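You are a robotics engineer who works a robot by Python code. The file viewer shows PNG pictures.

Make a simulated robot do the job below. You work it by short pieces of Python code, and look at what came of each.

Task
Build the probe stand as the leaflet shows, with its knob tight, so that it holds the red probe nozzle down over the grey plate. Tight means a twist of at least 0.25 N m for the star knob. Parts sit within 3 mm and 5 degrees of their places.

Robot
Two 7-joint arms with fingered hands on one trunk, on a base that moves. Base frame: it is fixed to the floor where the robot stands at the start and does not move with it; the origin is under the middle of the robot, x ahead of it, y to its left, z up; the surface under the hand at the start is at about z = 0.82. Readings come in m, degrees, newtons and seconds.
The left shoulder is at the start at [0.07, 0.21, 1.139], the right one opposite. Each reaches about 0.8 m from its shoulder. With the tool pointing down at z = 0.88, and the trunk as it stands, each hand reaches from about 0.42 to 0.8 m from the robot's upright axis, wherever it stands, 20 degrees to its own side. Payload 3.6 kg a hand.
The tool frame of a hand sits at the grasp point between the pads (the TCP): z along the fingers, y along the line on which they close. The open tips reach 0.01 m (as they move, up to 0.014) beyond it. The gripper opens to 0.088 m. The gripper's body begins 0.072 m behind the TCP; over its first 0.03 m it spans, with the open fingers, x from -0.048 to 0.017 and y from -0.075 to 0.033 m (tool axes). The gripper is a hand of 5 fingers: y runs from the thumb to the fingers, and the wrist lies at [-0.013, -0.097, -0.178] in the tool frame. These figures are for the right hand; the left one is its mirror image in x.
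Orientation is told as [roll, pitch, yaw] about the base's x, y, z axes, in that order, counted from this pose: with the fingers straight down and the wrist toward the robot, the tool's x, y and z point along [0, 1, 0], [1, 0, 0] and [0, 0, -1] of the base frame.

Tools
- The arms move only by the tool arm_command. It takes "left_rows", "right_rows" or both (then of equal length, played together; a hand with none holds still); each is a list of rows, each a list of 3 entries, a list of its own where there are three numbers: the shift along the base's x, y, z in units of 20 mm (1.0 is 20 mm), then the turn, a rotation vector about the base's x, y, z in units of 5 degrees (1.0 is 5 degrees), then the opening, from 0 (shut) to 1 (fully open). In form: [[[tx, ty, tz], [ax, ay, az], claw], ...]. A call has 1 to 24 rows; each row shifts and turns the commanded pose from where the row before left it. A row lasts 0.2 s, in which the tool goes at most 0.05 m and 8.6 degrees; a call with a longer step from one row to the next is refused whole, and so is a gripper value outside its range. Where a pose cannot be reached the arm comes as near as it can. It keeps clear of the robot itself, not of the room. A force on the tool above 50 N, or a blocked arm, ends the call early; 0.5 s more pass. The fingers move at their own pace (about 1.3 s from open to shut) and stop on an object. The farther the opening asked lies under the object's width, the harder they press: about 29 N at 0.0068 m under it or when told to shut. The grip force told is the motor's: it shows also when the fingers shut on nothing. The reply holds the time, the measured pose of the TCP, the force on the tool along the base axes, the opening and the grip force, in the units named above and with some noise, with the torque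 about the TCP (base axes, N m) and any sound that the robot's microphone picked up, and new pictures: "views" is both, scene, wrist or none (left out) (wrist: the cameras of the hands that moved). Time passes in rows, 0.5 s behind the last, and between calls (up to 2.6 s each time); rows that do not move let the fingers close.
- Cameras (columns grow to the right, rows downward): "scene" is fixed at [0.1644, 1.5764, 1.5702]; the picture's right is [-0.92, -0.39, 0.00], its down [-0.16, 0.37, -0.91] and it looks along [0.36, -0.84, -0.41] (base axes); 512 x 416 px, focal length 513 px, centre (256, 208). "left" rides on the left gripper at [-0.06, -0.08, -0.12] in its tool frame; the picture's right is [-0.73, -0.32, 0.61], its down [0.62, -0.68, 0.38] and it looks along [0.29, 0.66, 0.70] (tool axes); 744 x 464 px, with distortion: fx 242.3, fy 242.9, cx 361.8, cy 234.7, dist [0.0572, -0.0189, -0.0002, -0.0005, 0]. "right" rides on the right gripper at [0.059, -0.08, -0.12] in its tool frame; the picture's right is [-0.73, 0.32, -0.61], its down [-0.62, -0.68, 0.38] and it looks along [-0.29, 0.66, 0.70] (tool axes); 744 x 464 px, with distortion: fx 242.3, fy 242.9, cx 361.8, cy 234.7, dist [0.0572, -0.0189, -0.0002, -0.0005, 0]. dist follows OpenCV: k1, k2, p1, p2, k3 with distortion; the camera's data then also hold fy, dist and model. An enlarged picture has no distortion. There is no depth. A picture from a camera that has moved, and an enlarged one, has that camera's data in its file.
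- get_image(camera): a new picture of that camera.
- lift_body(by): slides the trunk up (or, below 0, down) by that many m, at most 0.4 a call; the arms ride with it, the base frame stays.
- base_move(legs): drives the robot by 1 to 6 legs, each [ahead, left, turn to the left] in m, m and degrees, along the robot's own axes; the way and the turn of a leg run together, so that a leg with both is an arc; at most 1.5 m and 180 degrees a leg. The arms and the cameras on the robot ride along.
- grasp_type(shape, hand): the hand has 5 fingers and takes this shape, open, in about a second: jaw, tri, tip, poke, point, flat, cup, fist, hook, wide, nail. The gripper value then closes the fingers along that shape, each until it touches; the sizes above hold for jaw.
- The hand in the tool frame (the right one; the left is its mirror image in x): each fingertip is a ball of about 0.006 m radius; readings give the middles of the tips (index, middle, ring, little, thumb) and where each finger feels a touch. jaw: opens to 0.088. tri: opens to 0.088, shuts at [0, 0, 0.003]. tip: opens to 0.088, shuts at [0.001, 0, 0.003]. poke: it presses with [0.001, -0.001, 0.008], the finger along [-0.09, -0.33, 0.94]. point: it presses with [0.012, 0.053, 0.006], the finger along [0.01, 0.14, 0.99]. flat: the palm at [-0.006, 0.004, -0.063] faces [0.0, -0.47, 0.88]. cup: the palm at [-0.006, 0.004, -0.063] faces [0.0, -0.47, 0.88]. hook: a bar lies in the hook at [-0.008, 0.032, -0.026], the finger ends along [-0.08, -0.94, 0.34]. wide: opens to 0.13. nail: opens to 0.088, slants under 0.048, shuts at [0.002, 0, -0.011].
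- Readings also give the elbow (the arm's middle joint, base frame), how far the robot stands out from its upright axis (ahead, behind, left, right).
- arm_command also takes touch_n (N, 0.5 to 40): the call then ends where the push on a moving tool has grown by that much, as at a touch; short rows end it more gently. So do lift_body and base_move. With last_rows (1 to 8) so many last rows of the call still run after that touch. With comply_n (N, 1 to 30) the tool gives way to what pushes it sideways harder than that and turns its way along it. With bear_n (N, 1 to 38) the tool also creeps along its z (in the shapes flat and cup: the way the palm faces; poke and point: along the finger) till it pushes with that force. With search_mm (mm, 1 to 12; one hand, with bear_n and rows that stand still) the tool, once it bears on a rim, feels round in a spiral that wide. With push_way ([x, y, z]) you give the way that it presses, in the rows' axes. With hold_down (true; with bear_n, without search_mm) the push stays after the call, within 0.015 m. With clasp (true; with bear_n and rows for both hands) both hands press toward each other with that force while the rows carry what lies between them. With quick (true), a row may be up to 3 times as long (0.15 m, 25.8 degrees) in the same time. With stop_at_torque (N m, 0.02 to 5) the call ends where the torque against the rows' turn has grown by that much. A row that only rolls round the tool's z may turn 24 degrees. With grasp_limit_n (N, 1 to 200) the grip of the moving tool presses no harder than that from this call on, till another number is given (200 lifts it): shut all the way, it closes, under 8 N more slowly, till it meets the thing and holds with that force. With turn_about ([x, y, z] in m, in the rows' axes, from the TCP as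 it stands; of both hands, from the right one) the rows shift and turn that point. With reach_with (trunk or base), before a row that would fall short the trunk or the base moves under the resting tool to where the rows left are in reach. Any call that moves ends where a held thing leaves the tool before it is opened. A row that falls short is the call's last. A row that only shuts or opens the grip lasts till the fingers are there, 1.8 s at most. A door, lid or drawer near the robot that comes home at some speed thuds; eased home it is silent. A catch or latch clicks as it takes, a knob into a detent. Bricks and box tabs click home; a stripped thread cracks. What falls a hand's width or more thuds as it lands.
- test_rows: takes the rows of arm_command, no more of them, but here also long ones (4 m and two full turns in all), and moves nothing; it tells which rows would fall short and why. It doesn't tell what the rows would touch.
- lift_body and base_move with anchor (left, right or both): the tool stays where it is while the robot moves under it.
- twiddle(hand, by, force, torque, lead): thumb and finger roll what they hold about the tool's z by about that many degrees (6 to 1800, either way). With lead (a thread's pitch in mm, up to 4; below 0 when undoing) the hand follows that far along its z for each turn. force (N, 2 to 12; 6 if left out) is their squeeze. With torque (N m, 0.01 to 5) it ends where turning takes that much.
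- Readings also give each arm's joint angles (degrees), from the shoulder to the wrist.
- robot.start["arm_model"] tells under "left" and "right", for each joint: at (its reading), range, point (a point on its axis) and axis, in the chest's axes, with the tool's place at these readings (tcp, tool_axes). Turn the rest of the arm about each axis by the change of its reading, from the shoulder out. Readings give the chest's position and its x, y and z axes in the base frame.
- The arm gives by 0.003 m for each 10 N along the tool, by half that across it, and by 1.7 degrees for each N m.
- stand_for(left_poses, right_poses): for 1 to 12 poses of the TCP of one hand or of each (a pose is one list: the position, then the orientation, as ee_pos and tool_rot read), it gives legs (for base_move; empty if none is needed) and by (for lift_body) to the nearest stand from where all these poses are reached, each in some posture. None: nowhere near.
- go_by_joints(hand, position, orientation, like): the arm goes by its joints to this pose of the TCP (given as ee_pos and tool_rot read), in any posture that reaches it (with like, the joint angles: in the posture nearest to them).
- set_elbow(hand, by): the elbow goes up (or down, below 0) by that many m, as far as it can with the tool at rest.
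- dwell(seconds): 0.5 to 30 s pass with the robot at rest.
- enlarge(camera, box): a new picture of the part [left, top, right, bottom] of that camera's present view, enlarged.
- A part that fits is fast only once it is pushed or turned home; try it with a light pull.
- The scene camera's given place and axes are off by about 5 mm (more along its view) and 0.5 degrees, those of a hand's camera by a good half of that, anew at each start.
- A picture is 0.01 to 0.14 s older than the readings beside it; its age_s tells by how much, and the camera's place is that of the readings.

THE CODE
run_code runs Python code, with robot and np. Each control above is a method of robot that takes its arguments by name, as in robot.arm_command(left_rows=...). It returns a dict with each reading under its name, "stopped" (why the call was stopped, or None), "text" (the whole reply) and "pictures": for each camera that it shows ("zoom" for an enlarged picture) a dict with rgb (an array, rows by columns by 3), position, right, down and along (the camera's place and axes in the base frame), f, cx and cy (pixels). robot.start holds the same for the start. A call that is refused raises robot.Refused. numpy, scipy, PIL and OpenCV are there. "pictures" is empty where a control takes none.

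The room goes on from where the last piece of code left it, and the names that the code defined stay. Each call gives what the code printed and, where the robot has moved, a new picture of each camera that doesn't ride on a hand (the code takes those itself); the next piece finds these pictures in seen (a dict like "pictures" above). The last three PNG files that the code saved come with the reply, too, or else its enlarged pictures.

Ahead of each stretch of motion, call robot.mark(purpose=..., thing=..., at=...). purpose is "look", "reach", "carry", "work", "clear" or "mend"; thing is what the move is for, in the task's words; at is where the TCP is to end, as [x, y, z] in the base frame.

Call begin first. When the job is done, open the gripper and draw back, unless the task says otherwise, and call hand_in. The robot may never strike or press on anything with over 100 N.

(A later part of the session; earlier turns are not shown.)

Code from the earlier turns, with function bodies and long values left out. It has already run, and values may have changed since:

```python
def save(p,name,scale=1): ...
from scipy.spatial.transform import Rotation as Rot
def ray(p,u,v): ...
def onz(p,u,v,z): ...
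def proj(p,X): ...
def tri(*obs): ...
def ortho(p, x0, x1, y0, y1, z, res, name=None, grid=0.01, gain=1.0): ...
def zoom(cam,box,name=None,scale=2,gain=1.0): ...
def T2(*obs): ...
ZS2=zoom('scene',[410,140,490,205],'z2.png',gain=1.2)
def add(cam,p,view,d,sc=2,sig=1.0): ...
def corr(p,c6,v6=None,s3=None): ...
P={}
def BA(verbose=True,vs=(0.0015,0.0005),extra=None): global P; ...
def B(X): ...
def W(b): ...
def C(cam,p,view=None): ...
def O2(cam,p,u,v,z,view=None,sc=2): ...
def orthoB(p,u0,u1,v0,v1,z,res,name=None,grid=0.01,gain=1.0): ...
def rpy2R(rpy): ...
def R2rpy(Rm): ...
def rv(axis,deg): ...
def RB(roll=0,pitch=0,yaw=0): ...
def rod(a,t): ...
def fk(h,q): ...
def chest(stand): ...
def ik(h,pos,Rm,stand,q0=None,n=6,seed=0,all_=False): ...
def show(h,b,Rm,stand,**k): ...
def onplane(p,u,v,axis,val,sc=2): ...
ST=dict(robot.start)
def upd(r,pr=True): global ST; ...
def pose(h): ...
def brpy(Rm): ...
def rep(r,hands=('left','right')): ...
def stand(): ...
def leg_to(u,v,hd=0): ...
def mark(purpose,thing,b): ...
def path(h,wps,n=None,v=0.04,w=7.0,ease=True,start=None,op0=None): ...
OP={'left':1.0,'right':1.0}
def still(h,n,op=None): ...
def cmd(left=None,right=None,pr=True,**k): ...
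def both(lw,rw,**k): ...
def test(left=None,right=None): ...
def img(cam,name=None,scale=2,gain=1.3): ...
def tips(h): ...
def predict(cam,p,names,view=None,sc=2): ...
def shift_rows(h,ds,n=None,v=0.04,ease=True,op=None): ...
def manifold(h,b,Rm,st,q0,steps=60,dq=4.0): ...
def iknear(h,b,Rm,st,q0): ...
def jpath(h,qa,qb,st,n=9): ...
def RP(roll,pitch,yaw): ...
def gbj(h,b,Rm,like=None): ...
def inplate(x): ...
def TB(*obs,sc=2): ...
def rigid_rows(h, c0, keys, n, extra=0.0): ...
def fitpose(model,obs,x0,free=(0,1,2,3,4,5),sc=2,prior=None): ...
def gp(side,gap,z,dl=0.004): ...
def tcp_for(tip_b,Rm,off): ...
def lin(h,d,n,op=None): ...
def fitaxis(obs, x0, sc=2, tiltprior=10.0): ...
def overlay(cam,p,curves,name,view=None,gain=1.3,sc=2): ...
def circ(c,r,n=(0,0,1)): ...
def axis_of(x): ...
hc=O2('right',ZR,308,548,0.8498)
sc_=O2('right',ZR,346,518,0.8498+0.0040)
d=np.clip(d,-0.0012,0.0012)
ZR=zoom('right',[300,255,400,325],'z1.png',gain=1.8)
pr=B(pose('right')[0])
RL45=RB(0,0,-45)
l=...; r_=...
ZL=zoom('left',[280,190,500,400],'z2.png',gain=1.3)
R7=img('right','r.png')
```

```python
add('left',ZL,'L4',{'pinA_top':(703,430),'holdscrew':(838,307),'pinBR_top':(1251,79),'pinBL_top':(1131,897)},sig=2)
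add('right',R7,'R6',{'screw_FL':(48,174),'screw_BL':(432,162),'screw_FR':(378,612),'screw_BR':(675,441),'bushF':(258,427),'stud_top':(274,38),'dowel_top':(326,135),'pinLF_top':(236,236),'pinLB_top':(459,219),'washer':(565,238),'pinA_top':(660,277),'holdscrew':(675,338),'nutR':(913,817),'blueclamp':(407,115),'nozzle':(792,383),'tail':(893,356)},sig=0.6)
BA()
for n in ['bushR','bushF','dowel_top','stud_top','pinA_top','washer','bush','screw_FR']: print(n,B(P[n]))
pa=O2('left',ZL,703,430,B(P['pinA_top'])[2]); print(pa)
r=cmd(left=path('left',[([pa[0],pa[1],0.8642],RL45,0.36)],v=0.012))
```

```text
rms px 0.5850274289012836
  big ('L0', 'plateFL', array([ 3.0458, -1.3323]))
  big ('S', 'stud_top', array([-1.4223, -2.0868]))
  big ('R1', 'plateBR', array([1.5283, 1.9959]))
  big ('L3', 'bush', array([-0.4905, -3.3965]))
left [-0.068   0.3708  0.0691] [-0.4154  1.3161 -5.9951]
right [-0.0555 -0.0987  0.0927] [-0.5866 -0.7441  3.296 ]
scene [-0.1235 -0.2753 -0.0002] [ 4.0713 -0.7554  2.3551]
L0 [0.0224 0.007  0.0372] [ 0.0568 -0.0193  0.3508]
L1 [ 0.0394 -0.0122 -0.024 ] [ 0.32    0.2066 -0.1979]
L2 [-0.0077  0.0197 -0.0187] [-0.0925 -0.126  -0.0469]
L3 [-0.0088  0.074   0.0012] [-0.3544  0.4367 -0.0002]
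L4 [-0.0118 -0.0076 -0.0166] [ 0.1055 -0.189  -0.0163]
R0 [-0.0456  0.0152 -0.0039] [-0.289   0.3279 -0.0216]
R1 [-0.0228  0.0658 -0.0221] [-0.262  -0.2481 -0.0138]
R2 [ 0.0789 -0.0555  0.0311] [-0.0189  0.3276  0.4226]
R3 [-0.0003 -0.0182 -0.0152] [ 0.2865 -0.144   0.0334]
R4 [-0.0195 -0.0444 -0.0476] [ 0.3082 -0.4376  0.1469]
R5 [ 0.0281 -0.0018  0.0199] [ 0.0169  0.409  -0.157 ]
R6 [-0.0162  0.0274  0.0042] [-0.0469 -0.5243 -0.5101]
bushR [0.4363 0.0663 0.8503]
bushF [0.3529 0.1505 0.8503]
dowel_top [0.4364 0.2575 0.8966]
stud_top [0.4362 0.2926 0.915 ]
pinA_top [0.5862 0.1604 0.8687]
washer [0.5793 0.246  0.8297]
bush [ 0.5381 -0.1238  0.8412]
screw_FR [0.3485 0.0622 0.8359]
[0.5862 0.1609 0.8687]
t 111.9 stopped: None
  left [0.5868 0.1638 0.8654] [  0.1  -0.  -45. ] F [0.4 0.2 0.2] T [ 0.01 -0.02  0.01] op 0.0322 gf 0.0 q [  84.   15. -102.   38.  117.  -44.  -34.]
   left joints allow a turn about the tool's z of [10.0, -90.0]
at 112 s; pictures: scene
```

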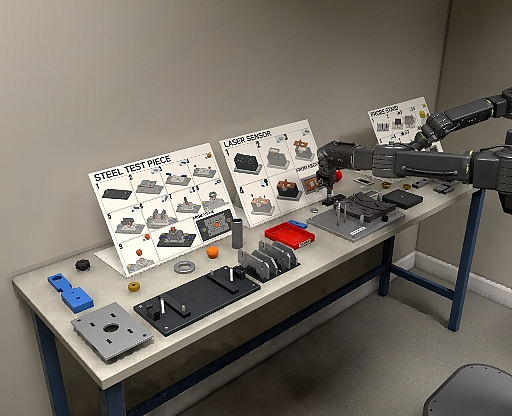

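```python
CMD={'left':None,'right':None}
def cpose(h): return CMD[h] if CMD[h] is not None else pose(h)
_path=path
def path(h,wps,**k):
    if 'start' not in k: k['start']=cpose(h)
    return _path(h,wps,**k)
def shift_rows(h,ds,n=None,v=0.04,ease=True,op=None):
    p0,Rm=cpose(h); b=B(p0); return path(h,[(b+np.array(d),None,op) for d in ds],n=n,v=v,ease=ease)
def cmd(left=None,right=None,pr=True,**k):
    a={}; st0={h:cpose(h) for h in('left','right')}
    if left: a['left_rows']=left
    if right: a['right_rows']=right
    r=robot.arm_command(**a,**k); upd(r,False)
    for h,rows in(('left',left),('right',right)):
        if not rows: continue
        if r['stopped'] or any(x in k for x in('bear_n','comply_n','turn_about','reach_with')): CMD[h]=None
        else:
            p,Rm=st0[h]; p=p.copy()
            for row in rows: p=p+0.02*np.array(row[0]); Rm=Rot.from_rotvec(np.radians(5*np.array(row[1]))).as_matrix()@Rm
            CMD[h]=(p,Rm)
        OP[h]=rows[-1][2]
    if pr:
        hs=[h for h,x in(('left',left),('right',right)) if x]; rep(r,hs)
        for h in hs:
            if CMD[h] is not None: print('   lag mm',h,np.round(B(pose(h)[0]-CMD[h][0])*1000,1))
    return r
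r=cmd(left=path('left',[([0.5862,0.1608,0.865],RL45,0.3)],n=1))
r=cmd(left=still('left',1,0.0),grasp_limit_n=10)
mark('carry','pin',[0.3529,0.1505,0.878])
r=cmd(left=shift_rows('left',[[0,0,0.02],[-0.01,0,0.05]],v=0.012))
print(ST['left_fingertips'])
ZL=zoom('left',[310,235,430,335],'z2.png',gain=1.5)
ZR=zoom('right',[285,70,385,170],'z1.png',gain=1.5)
```

```text
t 112.7 stopped: None
  left [0.5863 0.1603 0.8657] [  0.1  -0.  -45. ] F [ 0.4 -1.3 -1.6] T [0.01 0.04 0.04] op 0.023 gf 0.0 q [  84.   15. -102.   38.  117.  -44.  -33.]
   left joints allow a turn about the tool's z of [10.0, -90.0]
   lag mm left [ 0.1 -0.5  0.7]
t 114.4 stopped: None
  left [0.5863 0.1603 0.8655] [  0.1  -0.  -45. ] F [-0.1 -0.9 -0.9] T [ 0.01 -0.04  0.03] op 0.0113 gf 4.8 q [  84.   15. -102.   38.  117.  -44.  -33.]
   left_mean force [0.05, -0.08, 0.21]
   left_touch [[0.0002, 0.0075, 0.0041], None, None, None, [0.0006, -0.0078, 0.0024]]
   right_mean force [-0.13, -0.1, -0.06]
   left joints allow a turn about the tool's z of [10.0, -90.0]
   lag mm left [ 0.1 -0.5  0.5]
t 116.2 stopped: None
  left [0.5746 0.1584 0.9146] [ -0.4   0.  -44.8] F [ 0.3 -0.4 -0.6] T [-0.03  0.02 -0.02] op 0.0114 gf 5.0 q [  90.   20. -104.   50.  114.  -45.  -25.]
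   left_touch [[-0.0003, 0.0077, 0.0034], None, None, None, [-0.0009, -0.0085, 0.0026]]
   left joints allow a turn about the tool's z of [20.0, -100.0]
   lag mm left [-1.6 -2.4 -0.4]
[[-0.0002, 0.0104, 0.0041], [0.0073, -0.0033, -0.0471], [0.0214, -0.0051, -0.0534], [0.0296, -0.0061, -0.0573], [0.0005, -0.0127, 0.0019]]
at 116 s; pictures: scene, z2.png, z1.png
```

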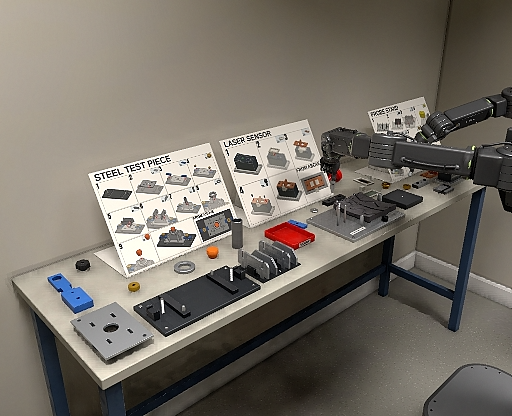

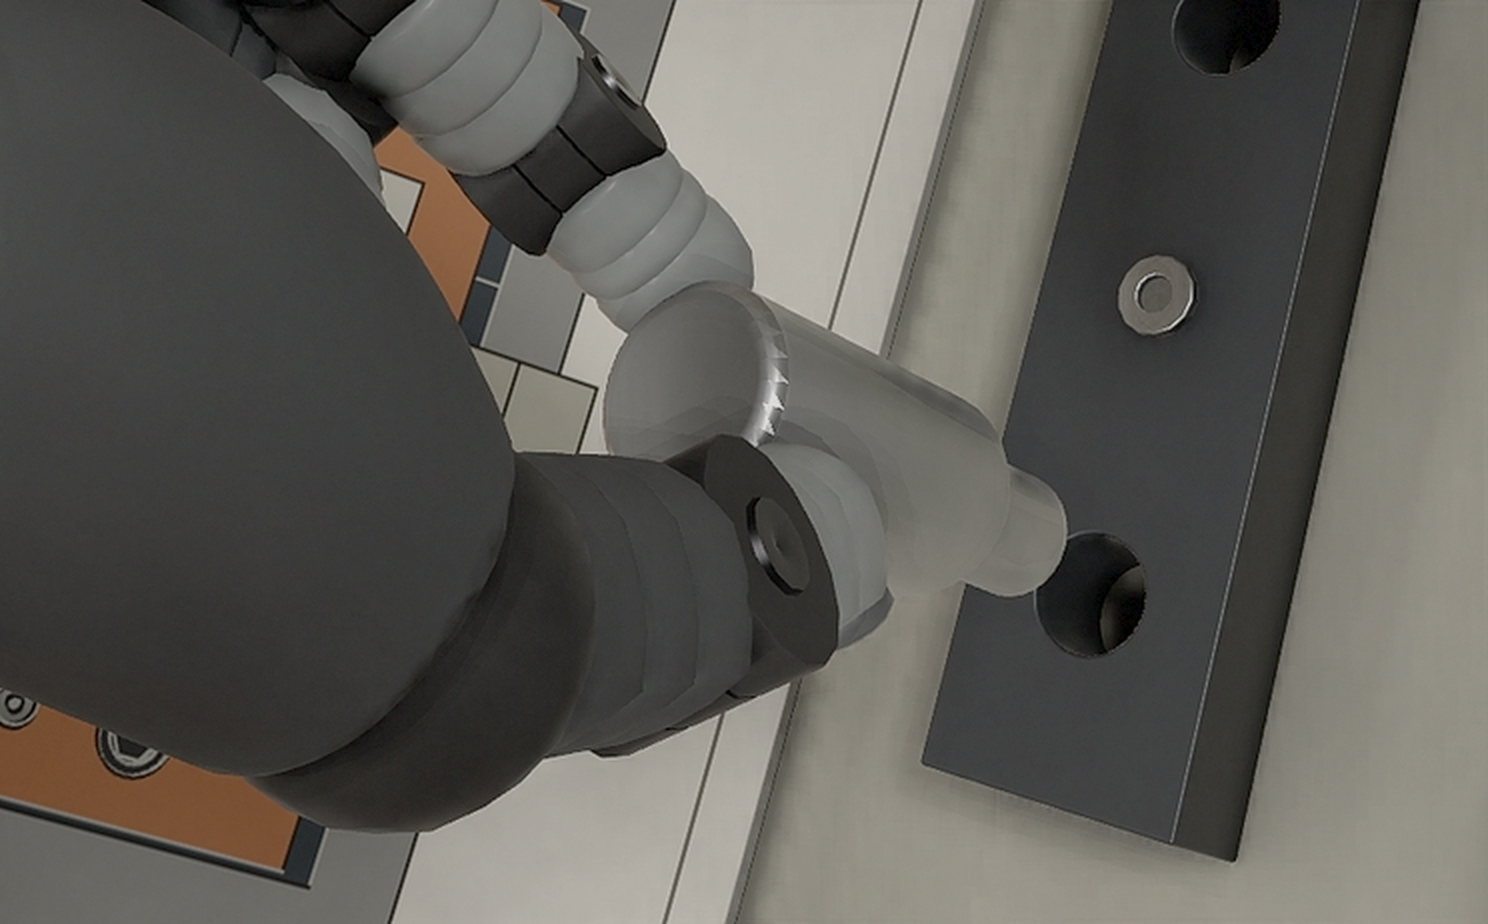

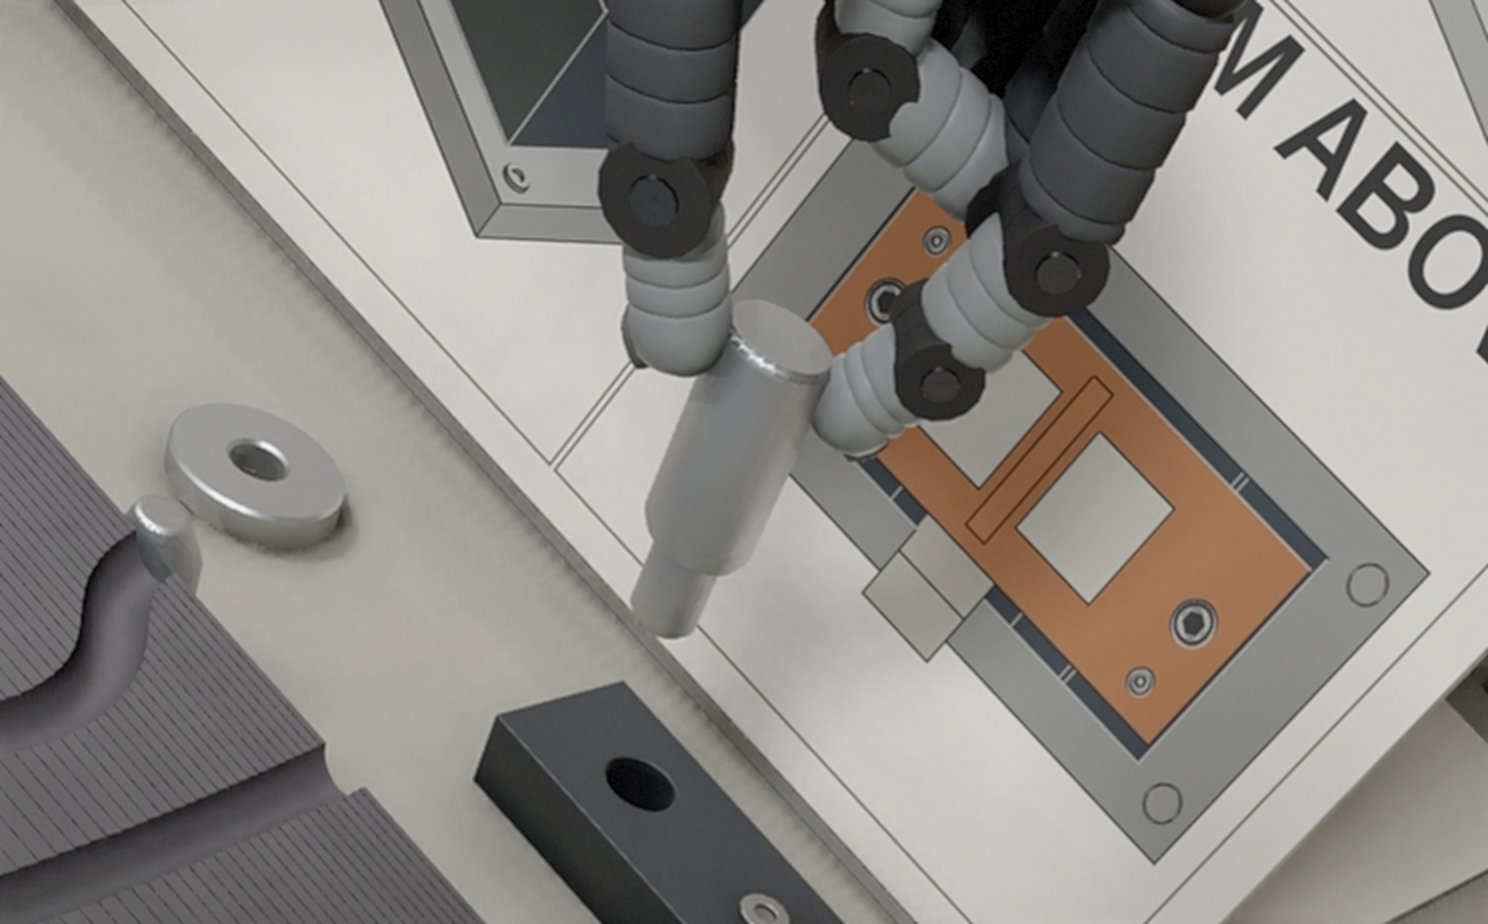

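```python
top,e=TB(('right',ZR,781,337),('left',ZL,683,378)); bot,e2=TB(('right',ZR,665,610),('left',ZL,1008,530)); print(top,e,bot,e2)
p,Rm=pose('left'); off=bot-B(p); print(off,top-B(p))
bF=B(P['bushF']); tgt=bF+[0,0,0.004]-off
r=cmd(left=path('left',[([0.52,0.156,0.925],None,None),([0.38,0.151,0.925],None,None),(tgt+[0,0,0.018],None,None),(tgt,RL45,None)],v=0.03)+still('left',1))
ZL=zoom('left',[340,255,440,325],'z2.png',gain=1.8)
ZR=zoom('right',[80,150,190,250],'z1.png',gain=1.8)
ZS=zoom('scene',[365,195,405,227],'z3.png',gain=1.3)
```

```text
[0.5741 0.1597 0.9201] [0.2, 0.2] [0.5739 0.1601 0.8757] [0.0, 0.0]
[-0.0006  0.0017 -0.0389] [-0.0004  0.0013  0.0055]
t 119.7 stopped: None
  left [0.3533 0.1461 0.8937] [ -0.4   0.  -44.8] F [ 0.  -0.5 -0.8] T [ 0.01  0.   -0.01] op 0.0114 gf 4.2 q [ 106.   45. -123.  119.   63.  -34.   43.]
   left_touch [[0.0002, 0.0075, 0.0036], None, None, None, [-0.0001, -0.0077, 0.0023]]
   left joints allow a turn about the tool's z of [10.0, -160.0]
   lag mm left [-0.2 -2.7  0.5]
at 120 s; pictures: scene, z2.png, z1.png, z3.png
```

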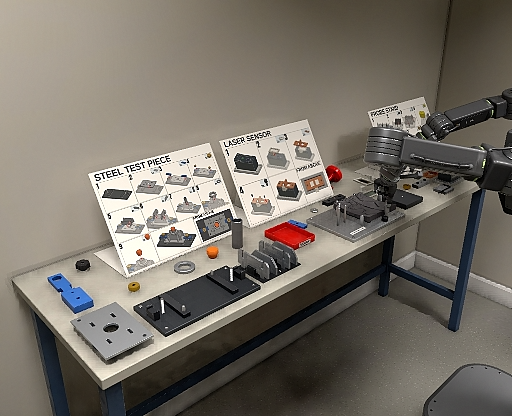

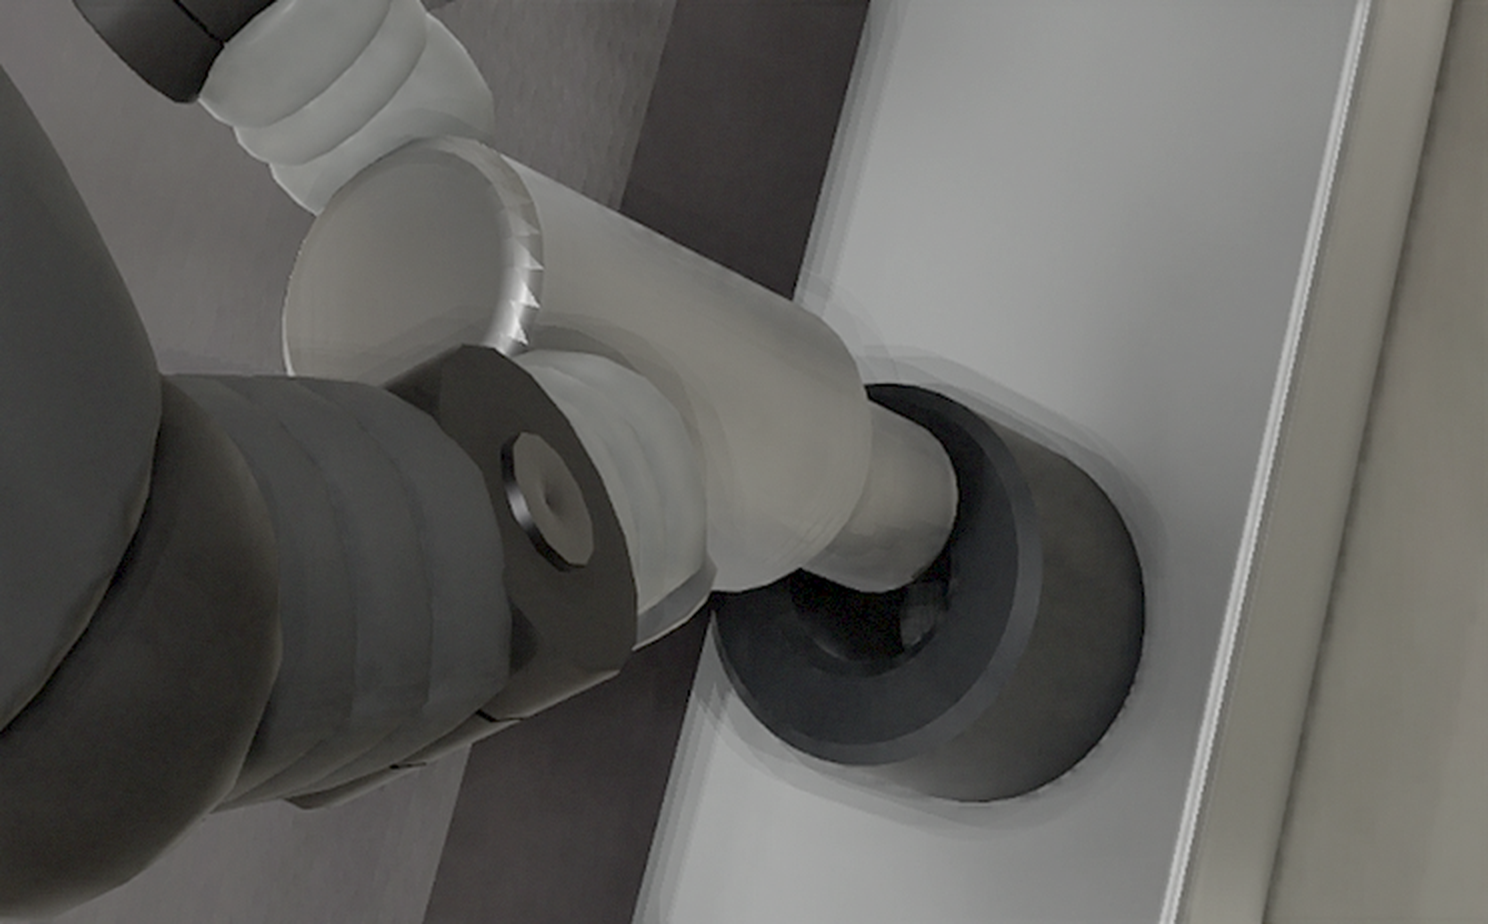

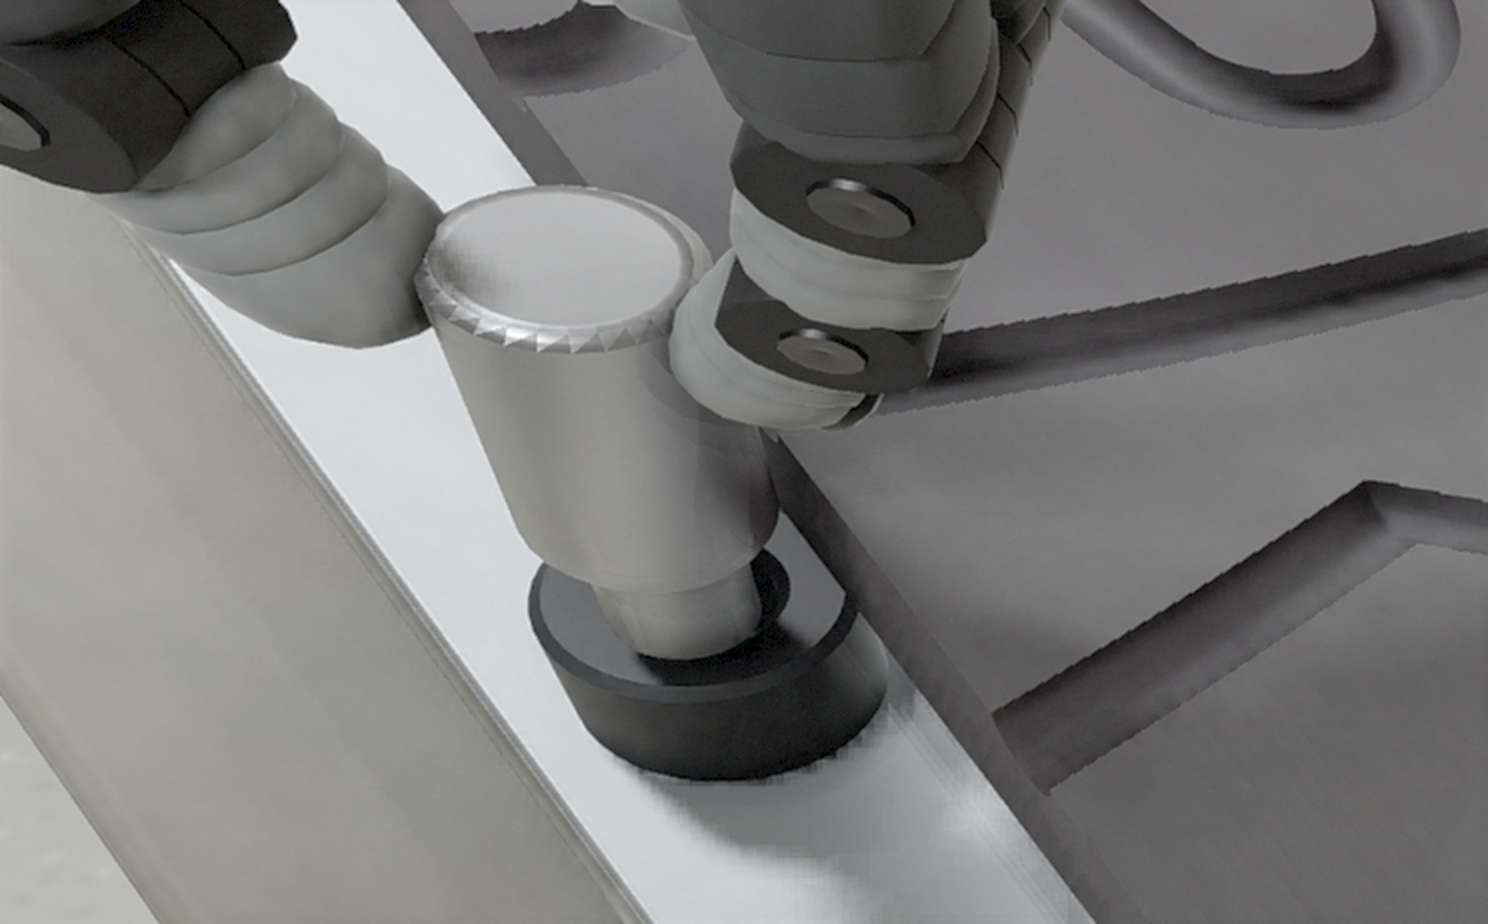

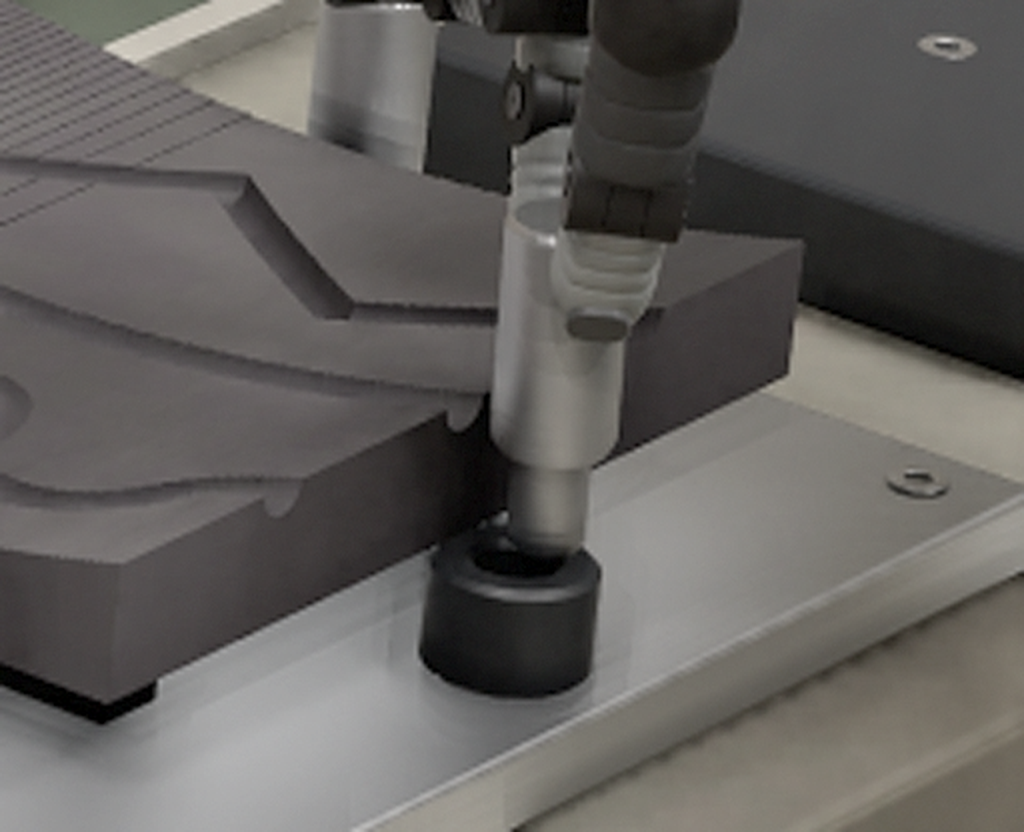

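```python
s_,e=TB(('left',ZL,872,497),('right',ZR,687,615),('scene',ZS,545,543)); h_c,e2=TB(('left',ZL,870,570),('right',ZR,697,597),('scene',ZS,516,560)); print(s_,e,h_c,e2,h_c-s_)
def servo(h,b,tol=0.0007,tries=2,gain=1.0,axes=(1,1,1)):
    for i in range(tries):
        d=(np.array(b)-B(pose(h)[0]))*np.array(axes)
        if np.linalg.norm(d[:2])<tol and abs(d[2])<0.0012: break
        cmd(**{h:lin(h,d*(gain if i==0 else 0.8),1)},pr=False); print('  servo',h,np.round(d*1000,1),'->',np.round((np.array(b)-B(pose(h)[0]))*1000,1))
tgt=B(pose('left')[0])+(h_c-s_)+[0,0,0.0025]
servo('left',tgt)
ZL=zoom('left',[340,255,440,325],'z2.png',gain=1.8)
ZR=zoom('right',[80,150,190,250],'z1.png',gain=1.8)
```

```text
[0.3513 0.1475 0.8527] [0.8, 0.1, 0.8] [0.3527 0.151  0.8502] [0.6, 0.4, 0.4] [ 0.0014  0.0035 -0.0025]
  servo left [ 1.4  3.5 -0. ] -> [1.  0.6 0.7]
  servo left [1.  0.6 0.7] -> [0.3 0.5 0.2]
at 121 s; pictures: scene, z2.png, z1.png
```

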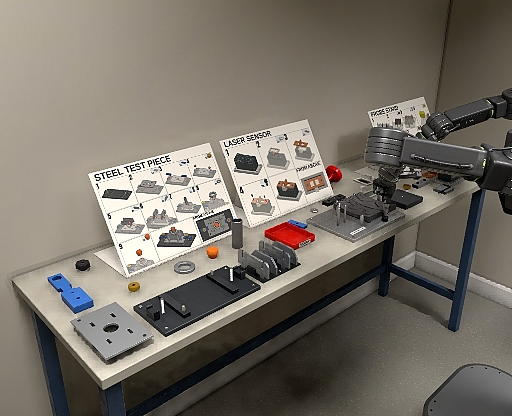

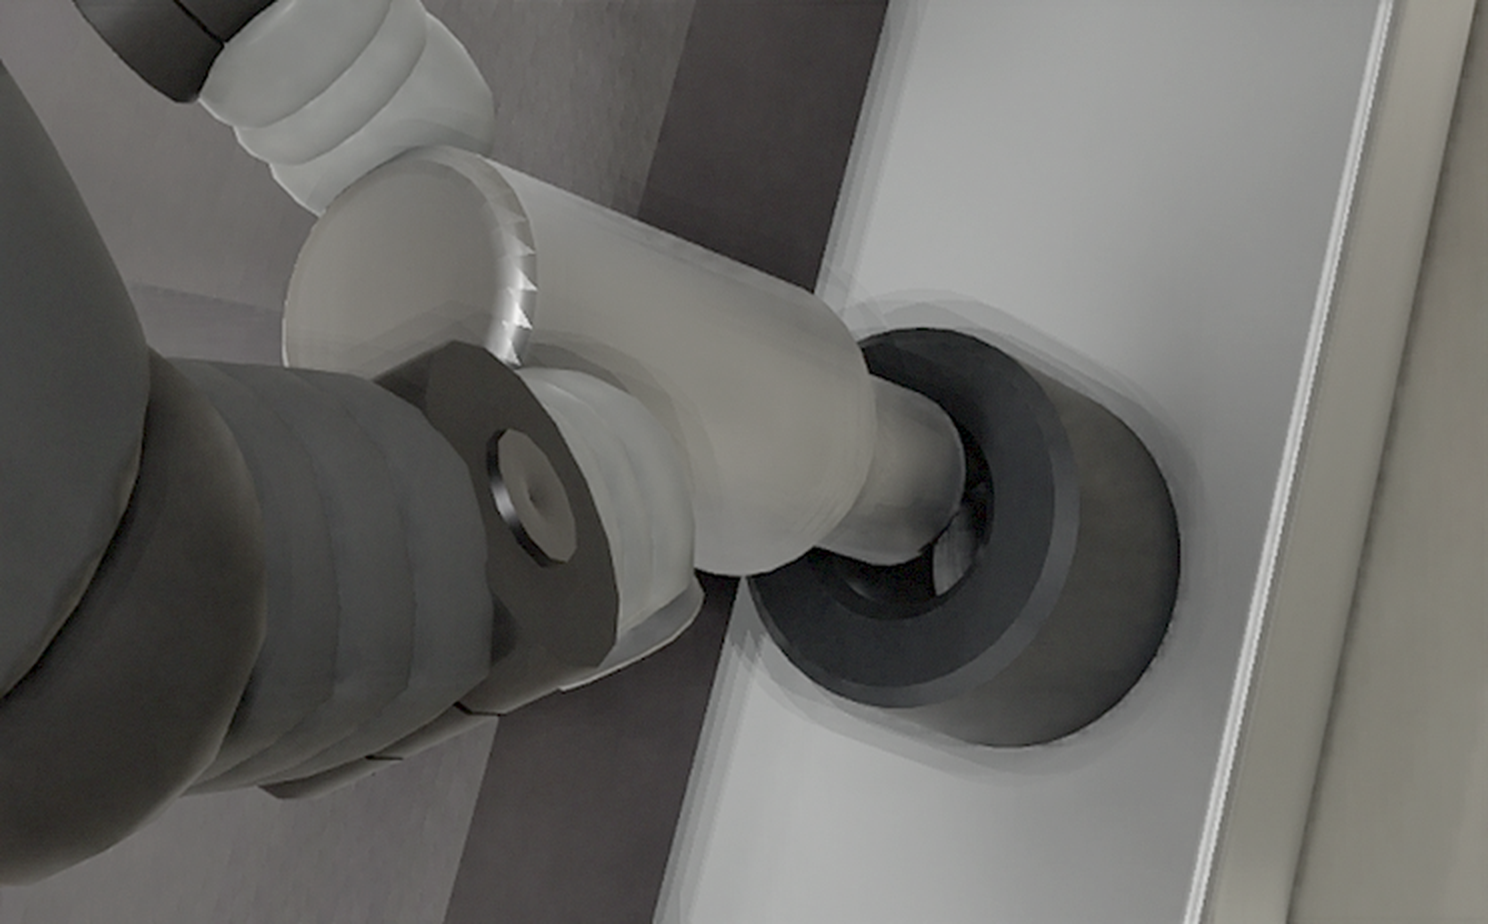

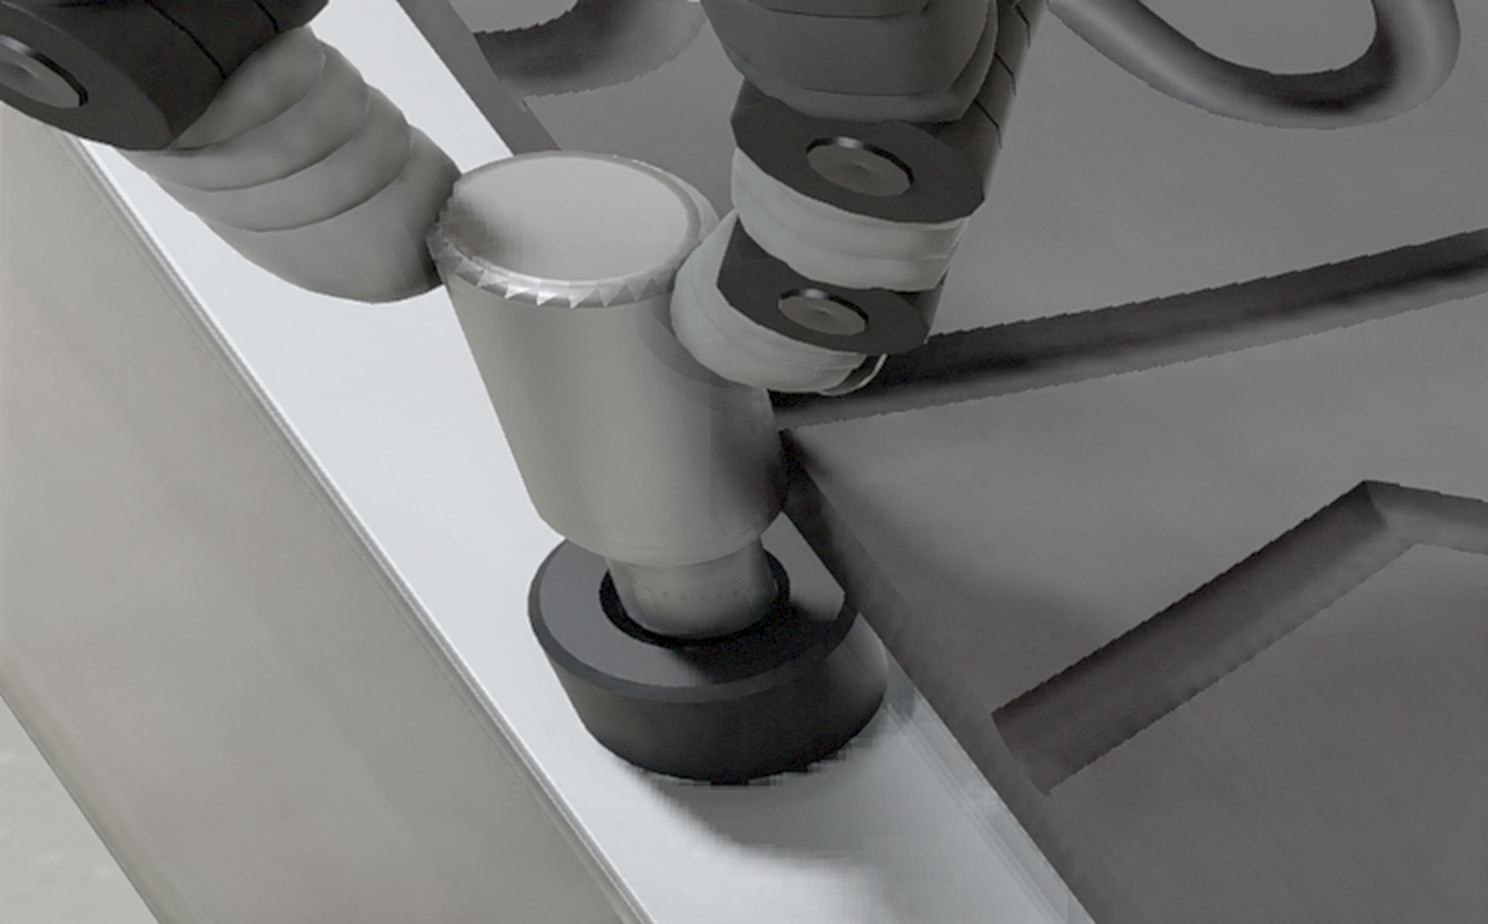

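```python
s_,e=TB(('left',ZL,880,473),('right',ZR,697,592)); h_c,e2=TB(('left',ZL,908,513),('right',ZR,695,597)); d=h_c-s_; print(d)
d[2]=0
r=cmd(left=lin('left',d*1.1,1)+lin('left',[0,0,-0.018],7),touch_n=3)
ZR=zoom('right',[80,150,190,250],'z1.png',gain=1.8)
```

```text
[-0.0002  0.0017 -0.0032]
t 123.0 stopped: stopped in row 8 (left hand): the force on the tool changed by as much as was asked; the commanded pose now lies on the row's line, as far along as the tool got
  left [0.3553 0.1533 0.8831] [ -0.4   0.1 -45. ] F [-0.1 -2.1 -1.4] T [-0.03  0.01 -0.01] op 0.0114 gf 5.6 q [ 105.   46. -124.  119.   62.  -33.   42.]
   left_touch [[0.0, 0.0078, 0.0042], None, None, None, [0.0006, -0.0072, 0.0023]]
   left joints allow a turn about the tool's z of [10.0, -160.0]
at 123 s; pictures: scene, z1.png
```

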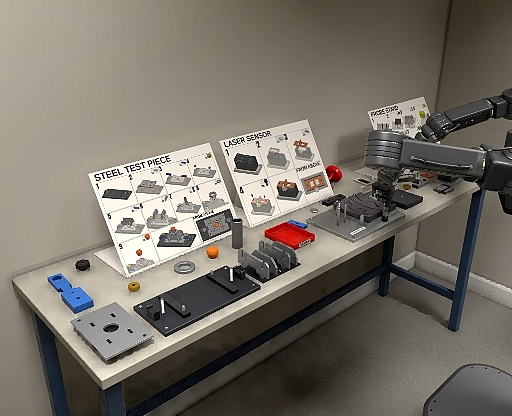

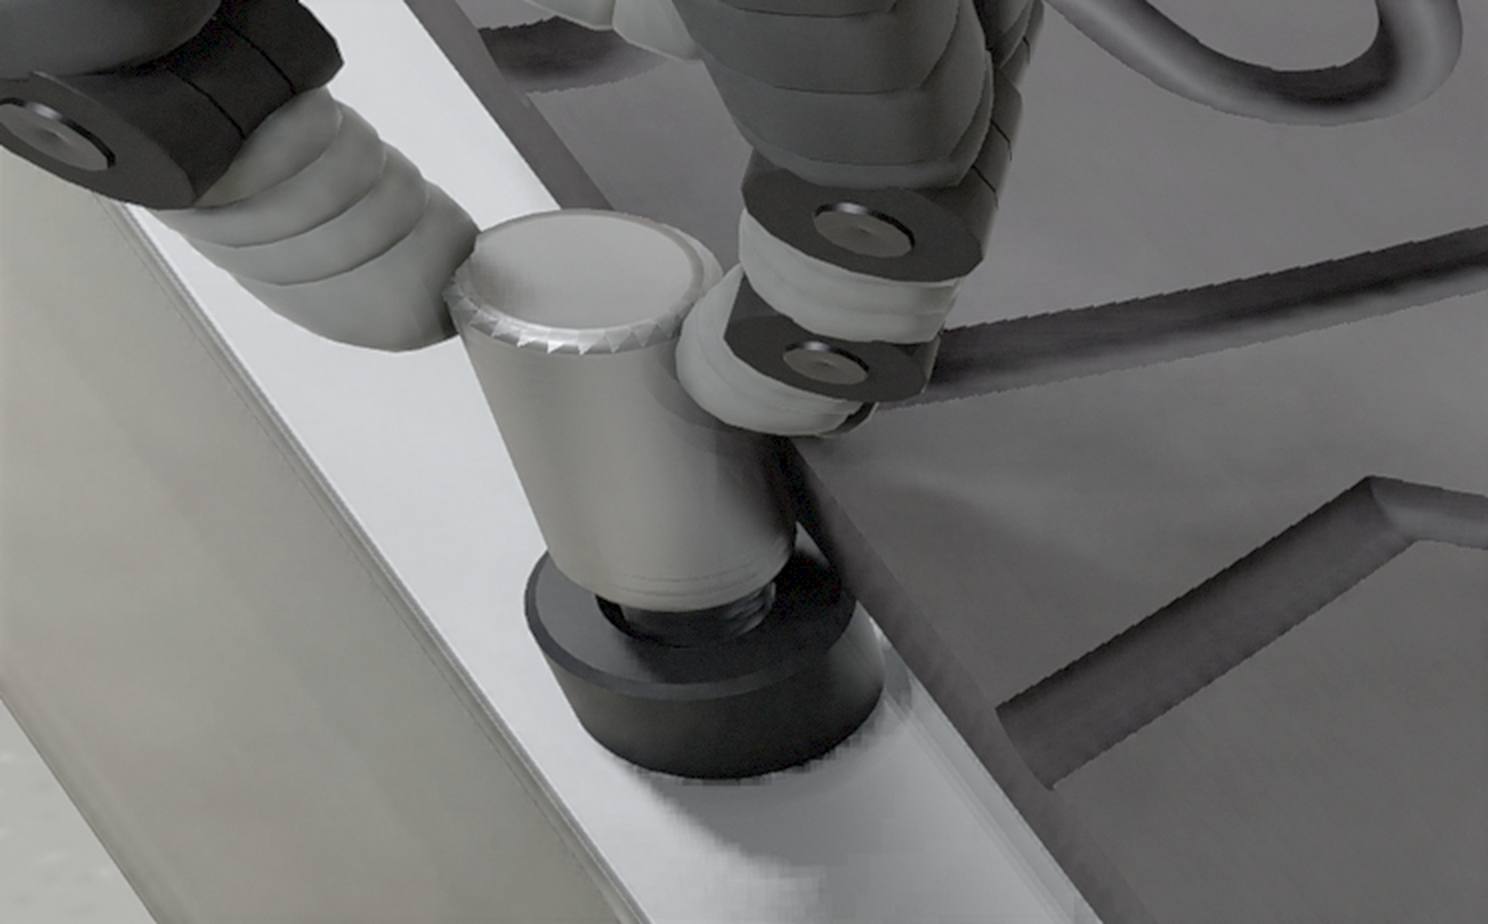

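```python
r=cmd(left=lin('left',[-0.0008,-0.0015,-0.006],3),touch_n=4)
ZR=zoom('right',[80,150,190,250],'z1.png',gain=1.8)
print(ST['left_joint angles'],stand())
print(O2('scene',ZS2,657,247,0.88),O2('scene',ZS2,767,258,0.88),O2('scene',ZS2,792,409,0.824))
```

```text
t 124.2 stopped: stopped in row 3 (left hand): the force on the tool changed by as much as was asked; the commanded pose now lies on the row's line, as far along as the tool got
  left [0.355  0.1524 0.882 ] [ -0.4   0.1 -45. ] F [-0.  -1.7 -2.6] T [-0.04 -0.03 -0.01] op 0.0103 gf 9.6 q [ 104.   46. -123.  118.   62.  -33.   42.]
   left_touch [[-0.0019, 0.0081, 0.0034], None, None, None, [0.0, -0.008, 0.0022]]
   left joints allow a turn about the tool's z of [10.0, -160.0]
[104.4, 45.8, -123.3, 118.4, 62.0, -33.2, 41.9] (np.float64(-0.11627487180867092), np.float64(0.047757765712783756), np.float64(1.4499999999999993), 1.1418)
[ 0.4333 -0.504   0.88  ] [ 0.4037 -0.5197  0.88  ] [ 0.397 -0.543  0.824]
at 124 s; pictures: scene, z1.png
```

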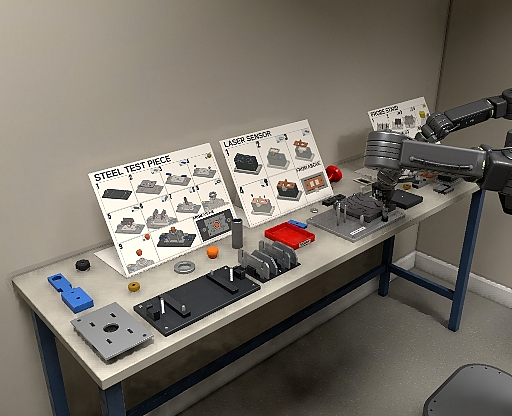

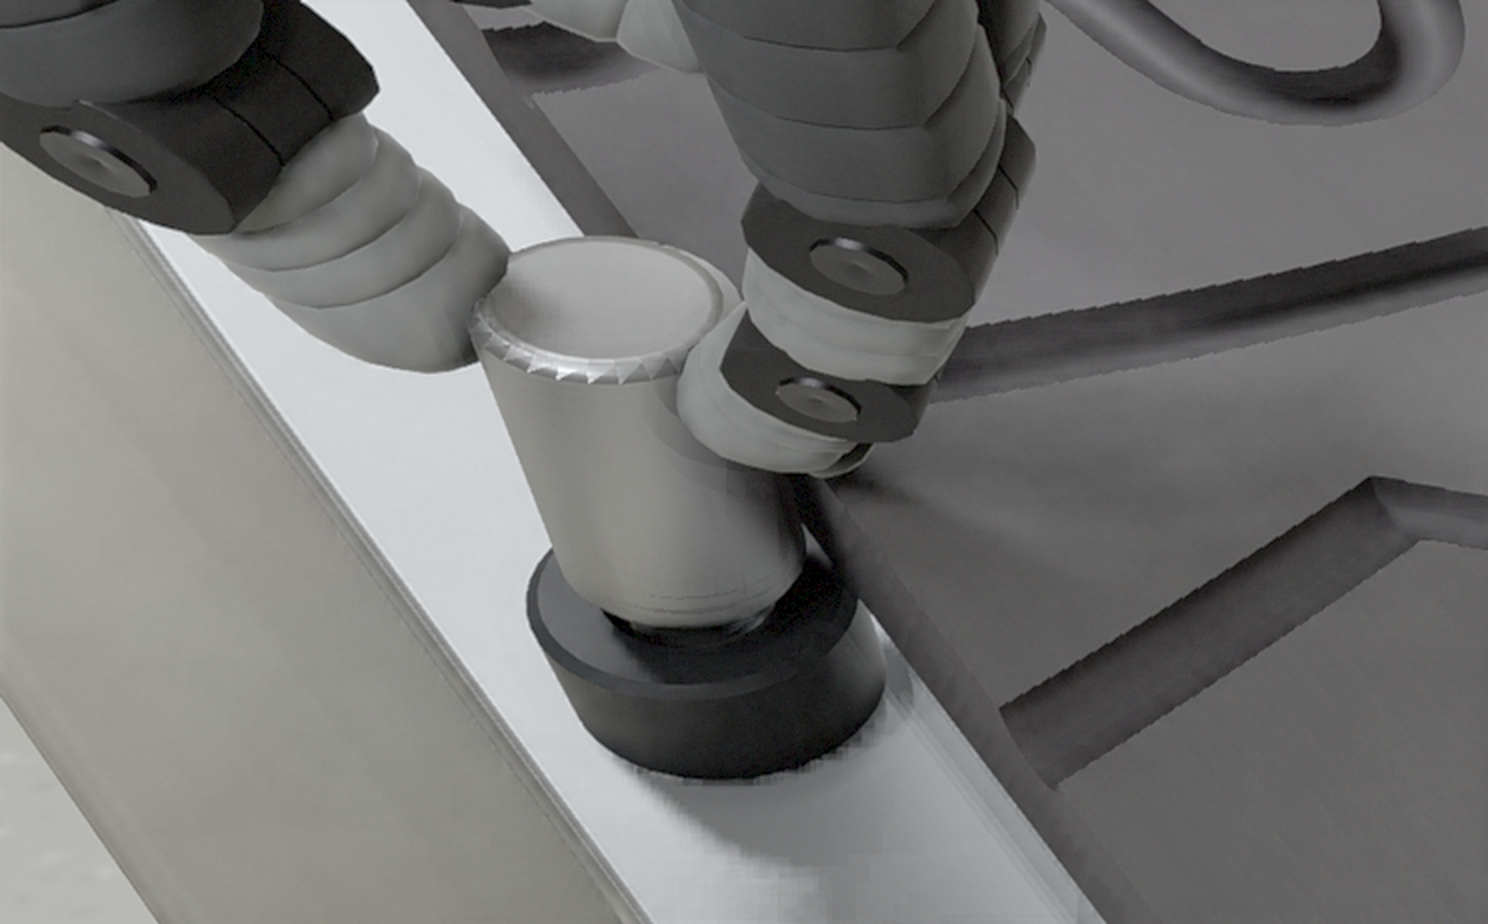

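```python
mark('clear','pin',[0.39,0.22,0.97])
r=cmd(left=still('left',1,0.3),pr=False)
ZR=zoom('right',[80,150,190,250],'z1.png',gain=1.8)
r=upd(robot.grasp_type(shape='jaw',hand='right'),False); OP['right']=1.0
print(ST['right_fingertips'],ST['right_opening'])
RRy=RB(0,0,-62)
pl=B(pose('left')[0])
lw=[(pl+[0,0,0.035],None,0.35),([0.39,0.22,0.965],RB(-10,0,-45),0.6)]
rw=[([0.40,-0.25,0.985],RB(5,0,-20),1.0),([0.405,-0.48,0.975],RRy,0.9)]
l,r_=both(lw,rw); t=test(l,r_)
print(iknear('right',[0.425,-0.53,0.87],RRy,stand(),[70,55,-90,80,-140,45,-30]))
```

```text
[[0.0057, 0.0488, 0.002], [-0.009, 0.0449, 0.0039], [-0.024, 0.0454, 0.0014], [-0.0357, 0.039, -0.0122], [0.0001, -0.0483, 0.0021]] 0.0842
test: every row is in reach
left fingertips at the last pose, as now bent (base frame): [[0.453, 0.022, 0.96], [0.459, 0.05, 1.002], [0.471, 0.057, 1.007], [0.481, 0.062, 1.01], [0.439, 0.06, 0.961]]
right fingertips at the last pose, as now bent (base frame): [[0.18, -0.653, 0.973], [0.166, -0.651, 0.971], [0.151, -0.652, 0.974], [0.138, -0.646, 0.987], [0.168, -0.555, 0.973]]
(array([  84.2902,   71.6995, -100.5433,   73.9186, -125.1457,   62.7719, -100.139 ]), np.float64(6.290561304257617e-08))
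at 127 s; pictures: scene, z1.png
```

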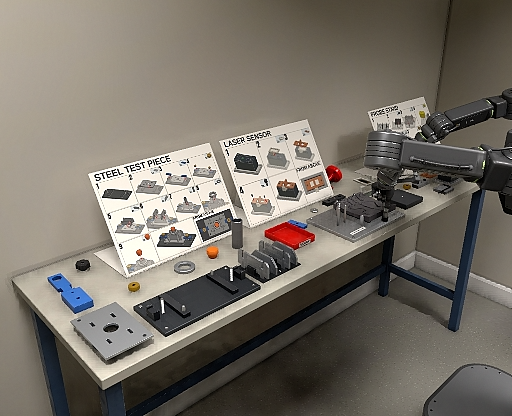

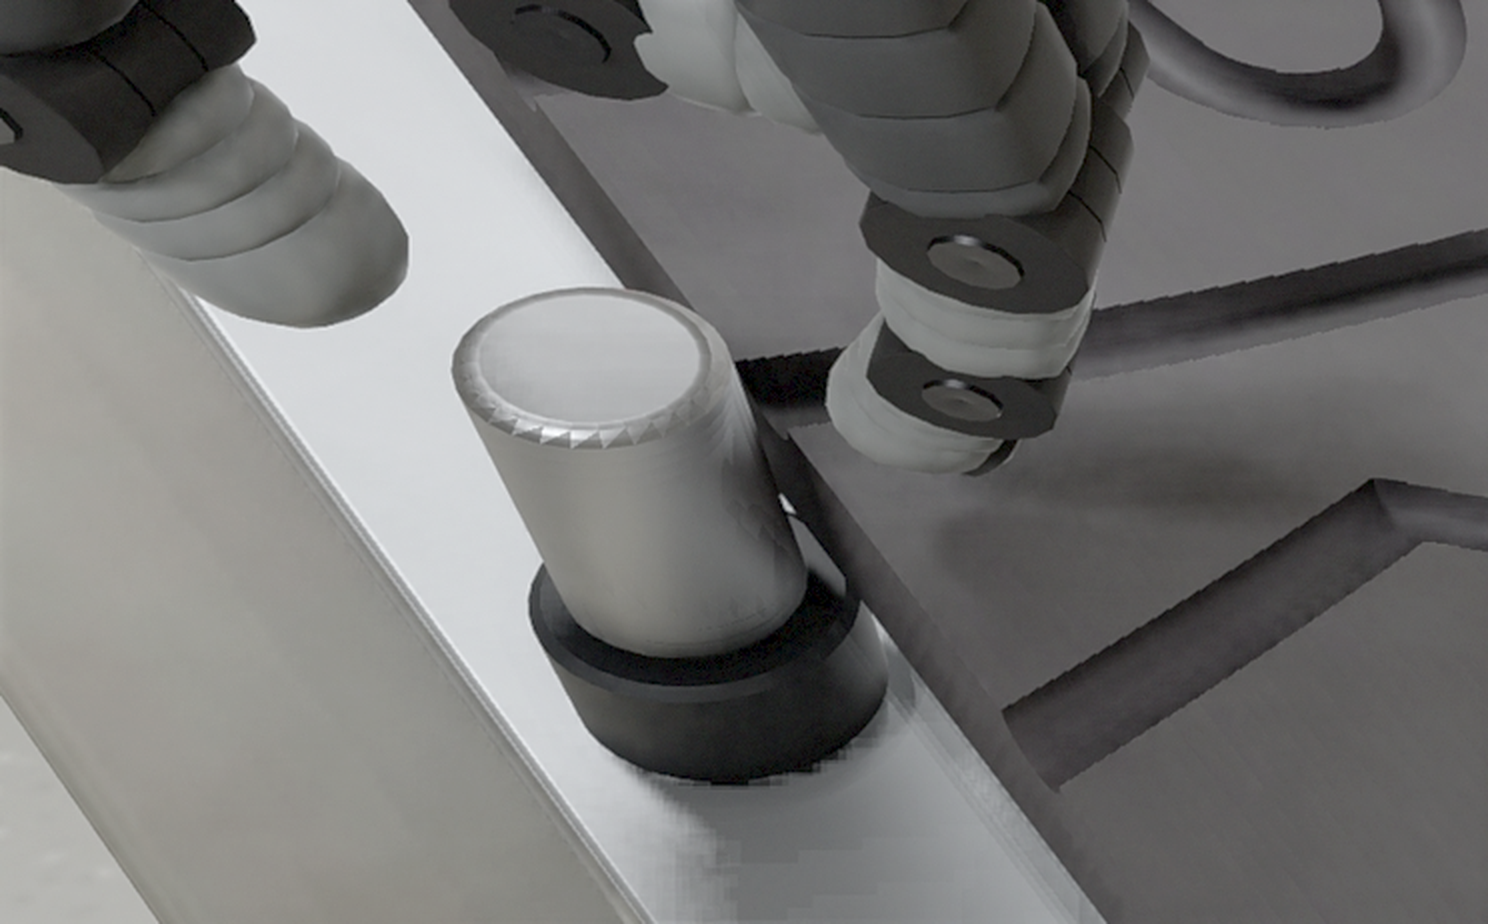

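```python
mark('reach','yellow block',[0.425,-0.53,0.87])
r=cmd(l,r_,grasp_limit_n=200)
R8=img('right','r.png')
ZS=zoom('scene',[430,140,490,189],'z3.png',gain=1.2)
ZL=zoom('left',[330,120,640,400],'z2.png',gain=1.4)
```

```text
t 131.4 stopped: None
  left [0.3901 0.2188 0.9648] [ -9.8   0.  -45.2] F [-0.4 -0.1 -0.4] T [-0.01 -0.05  0.01] op 0.0528 gf 0.3 q [ 109.   56. -115.  106.  109.  -41.   -2.]
  right [ 0.4073 -0.4824  0.9778] [ -0.1   0.2 -62.2] F [-0.5  0.2  0.3] T [0.03 0.   0.02] op 0.0776 gf 0.0 q [ 106.   76. -106.   91. -123.   81.  -99.]
   left joints allow a turn about the tool's z of [70.0, -140.0]
   right joints allow a turn about the tool's z of [0.0, -50.0]
   lag mm left [ 0.1 -1.2 -0.2]
   lag mm right [ 2.3 -2.4  2.8]
at 131 s; pictures: scene, r.png, z3.png, z2.png
```

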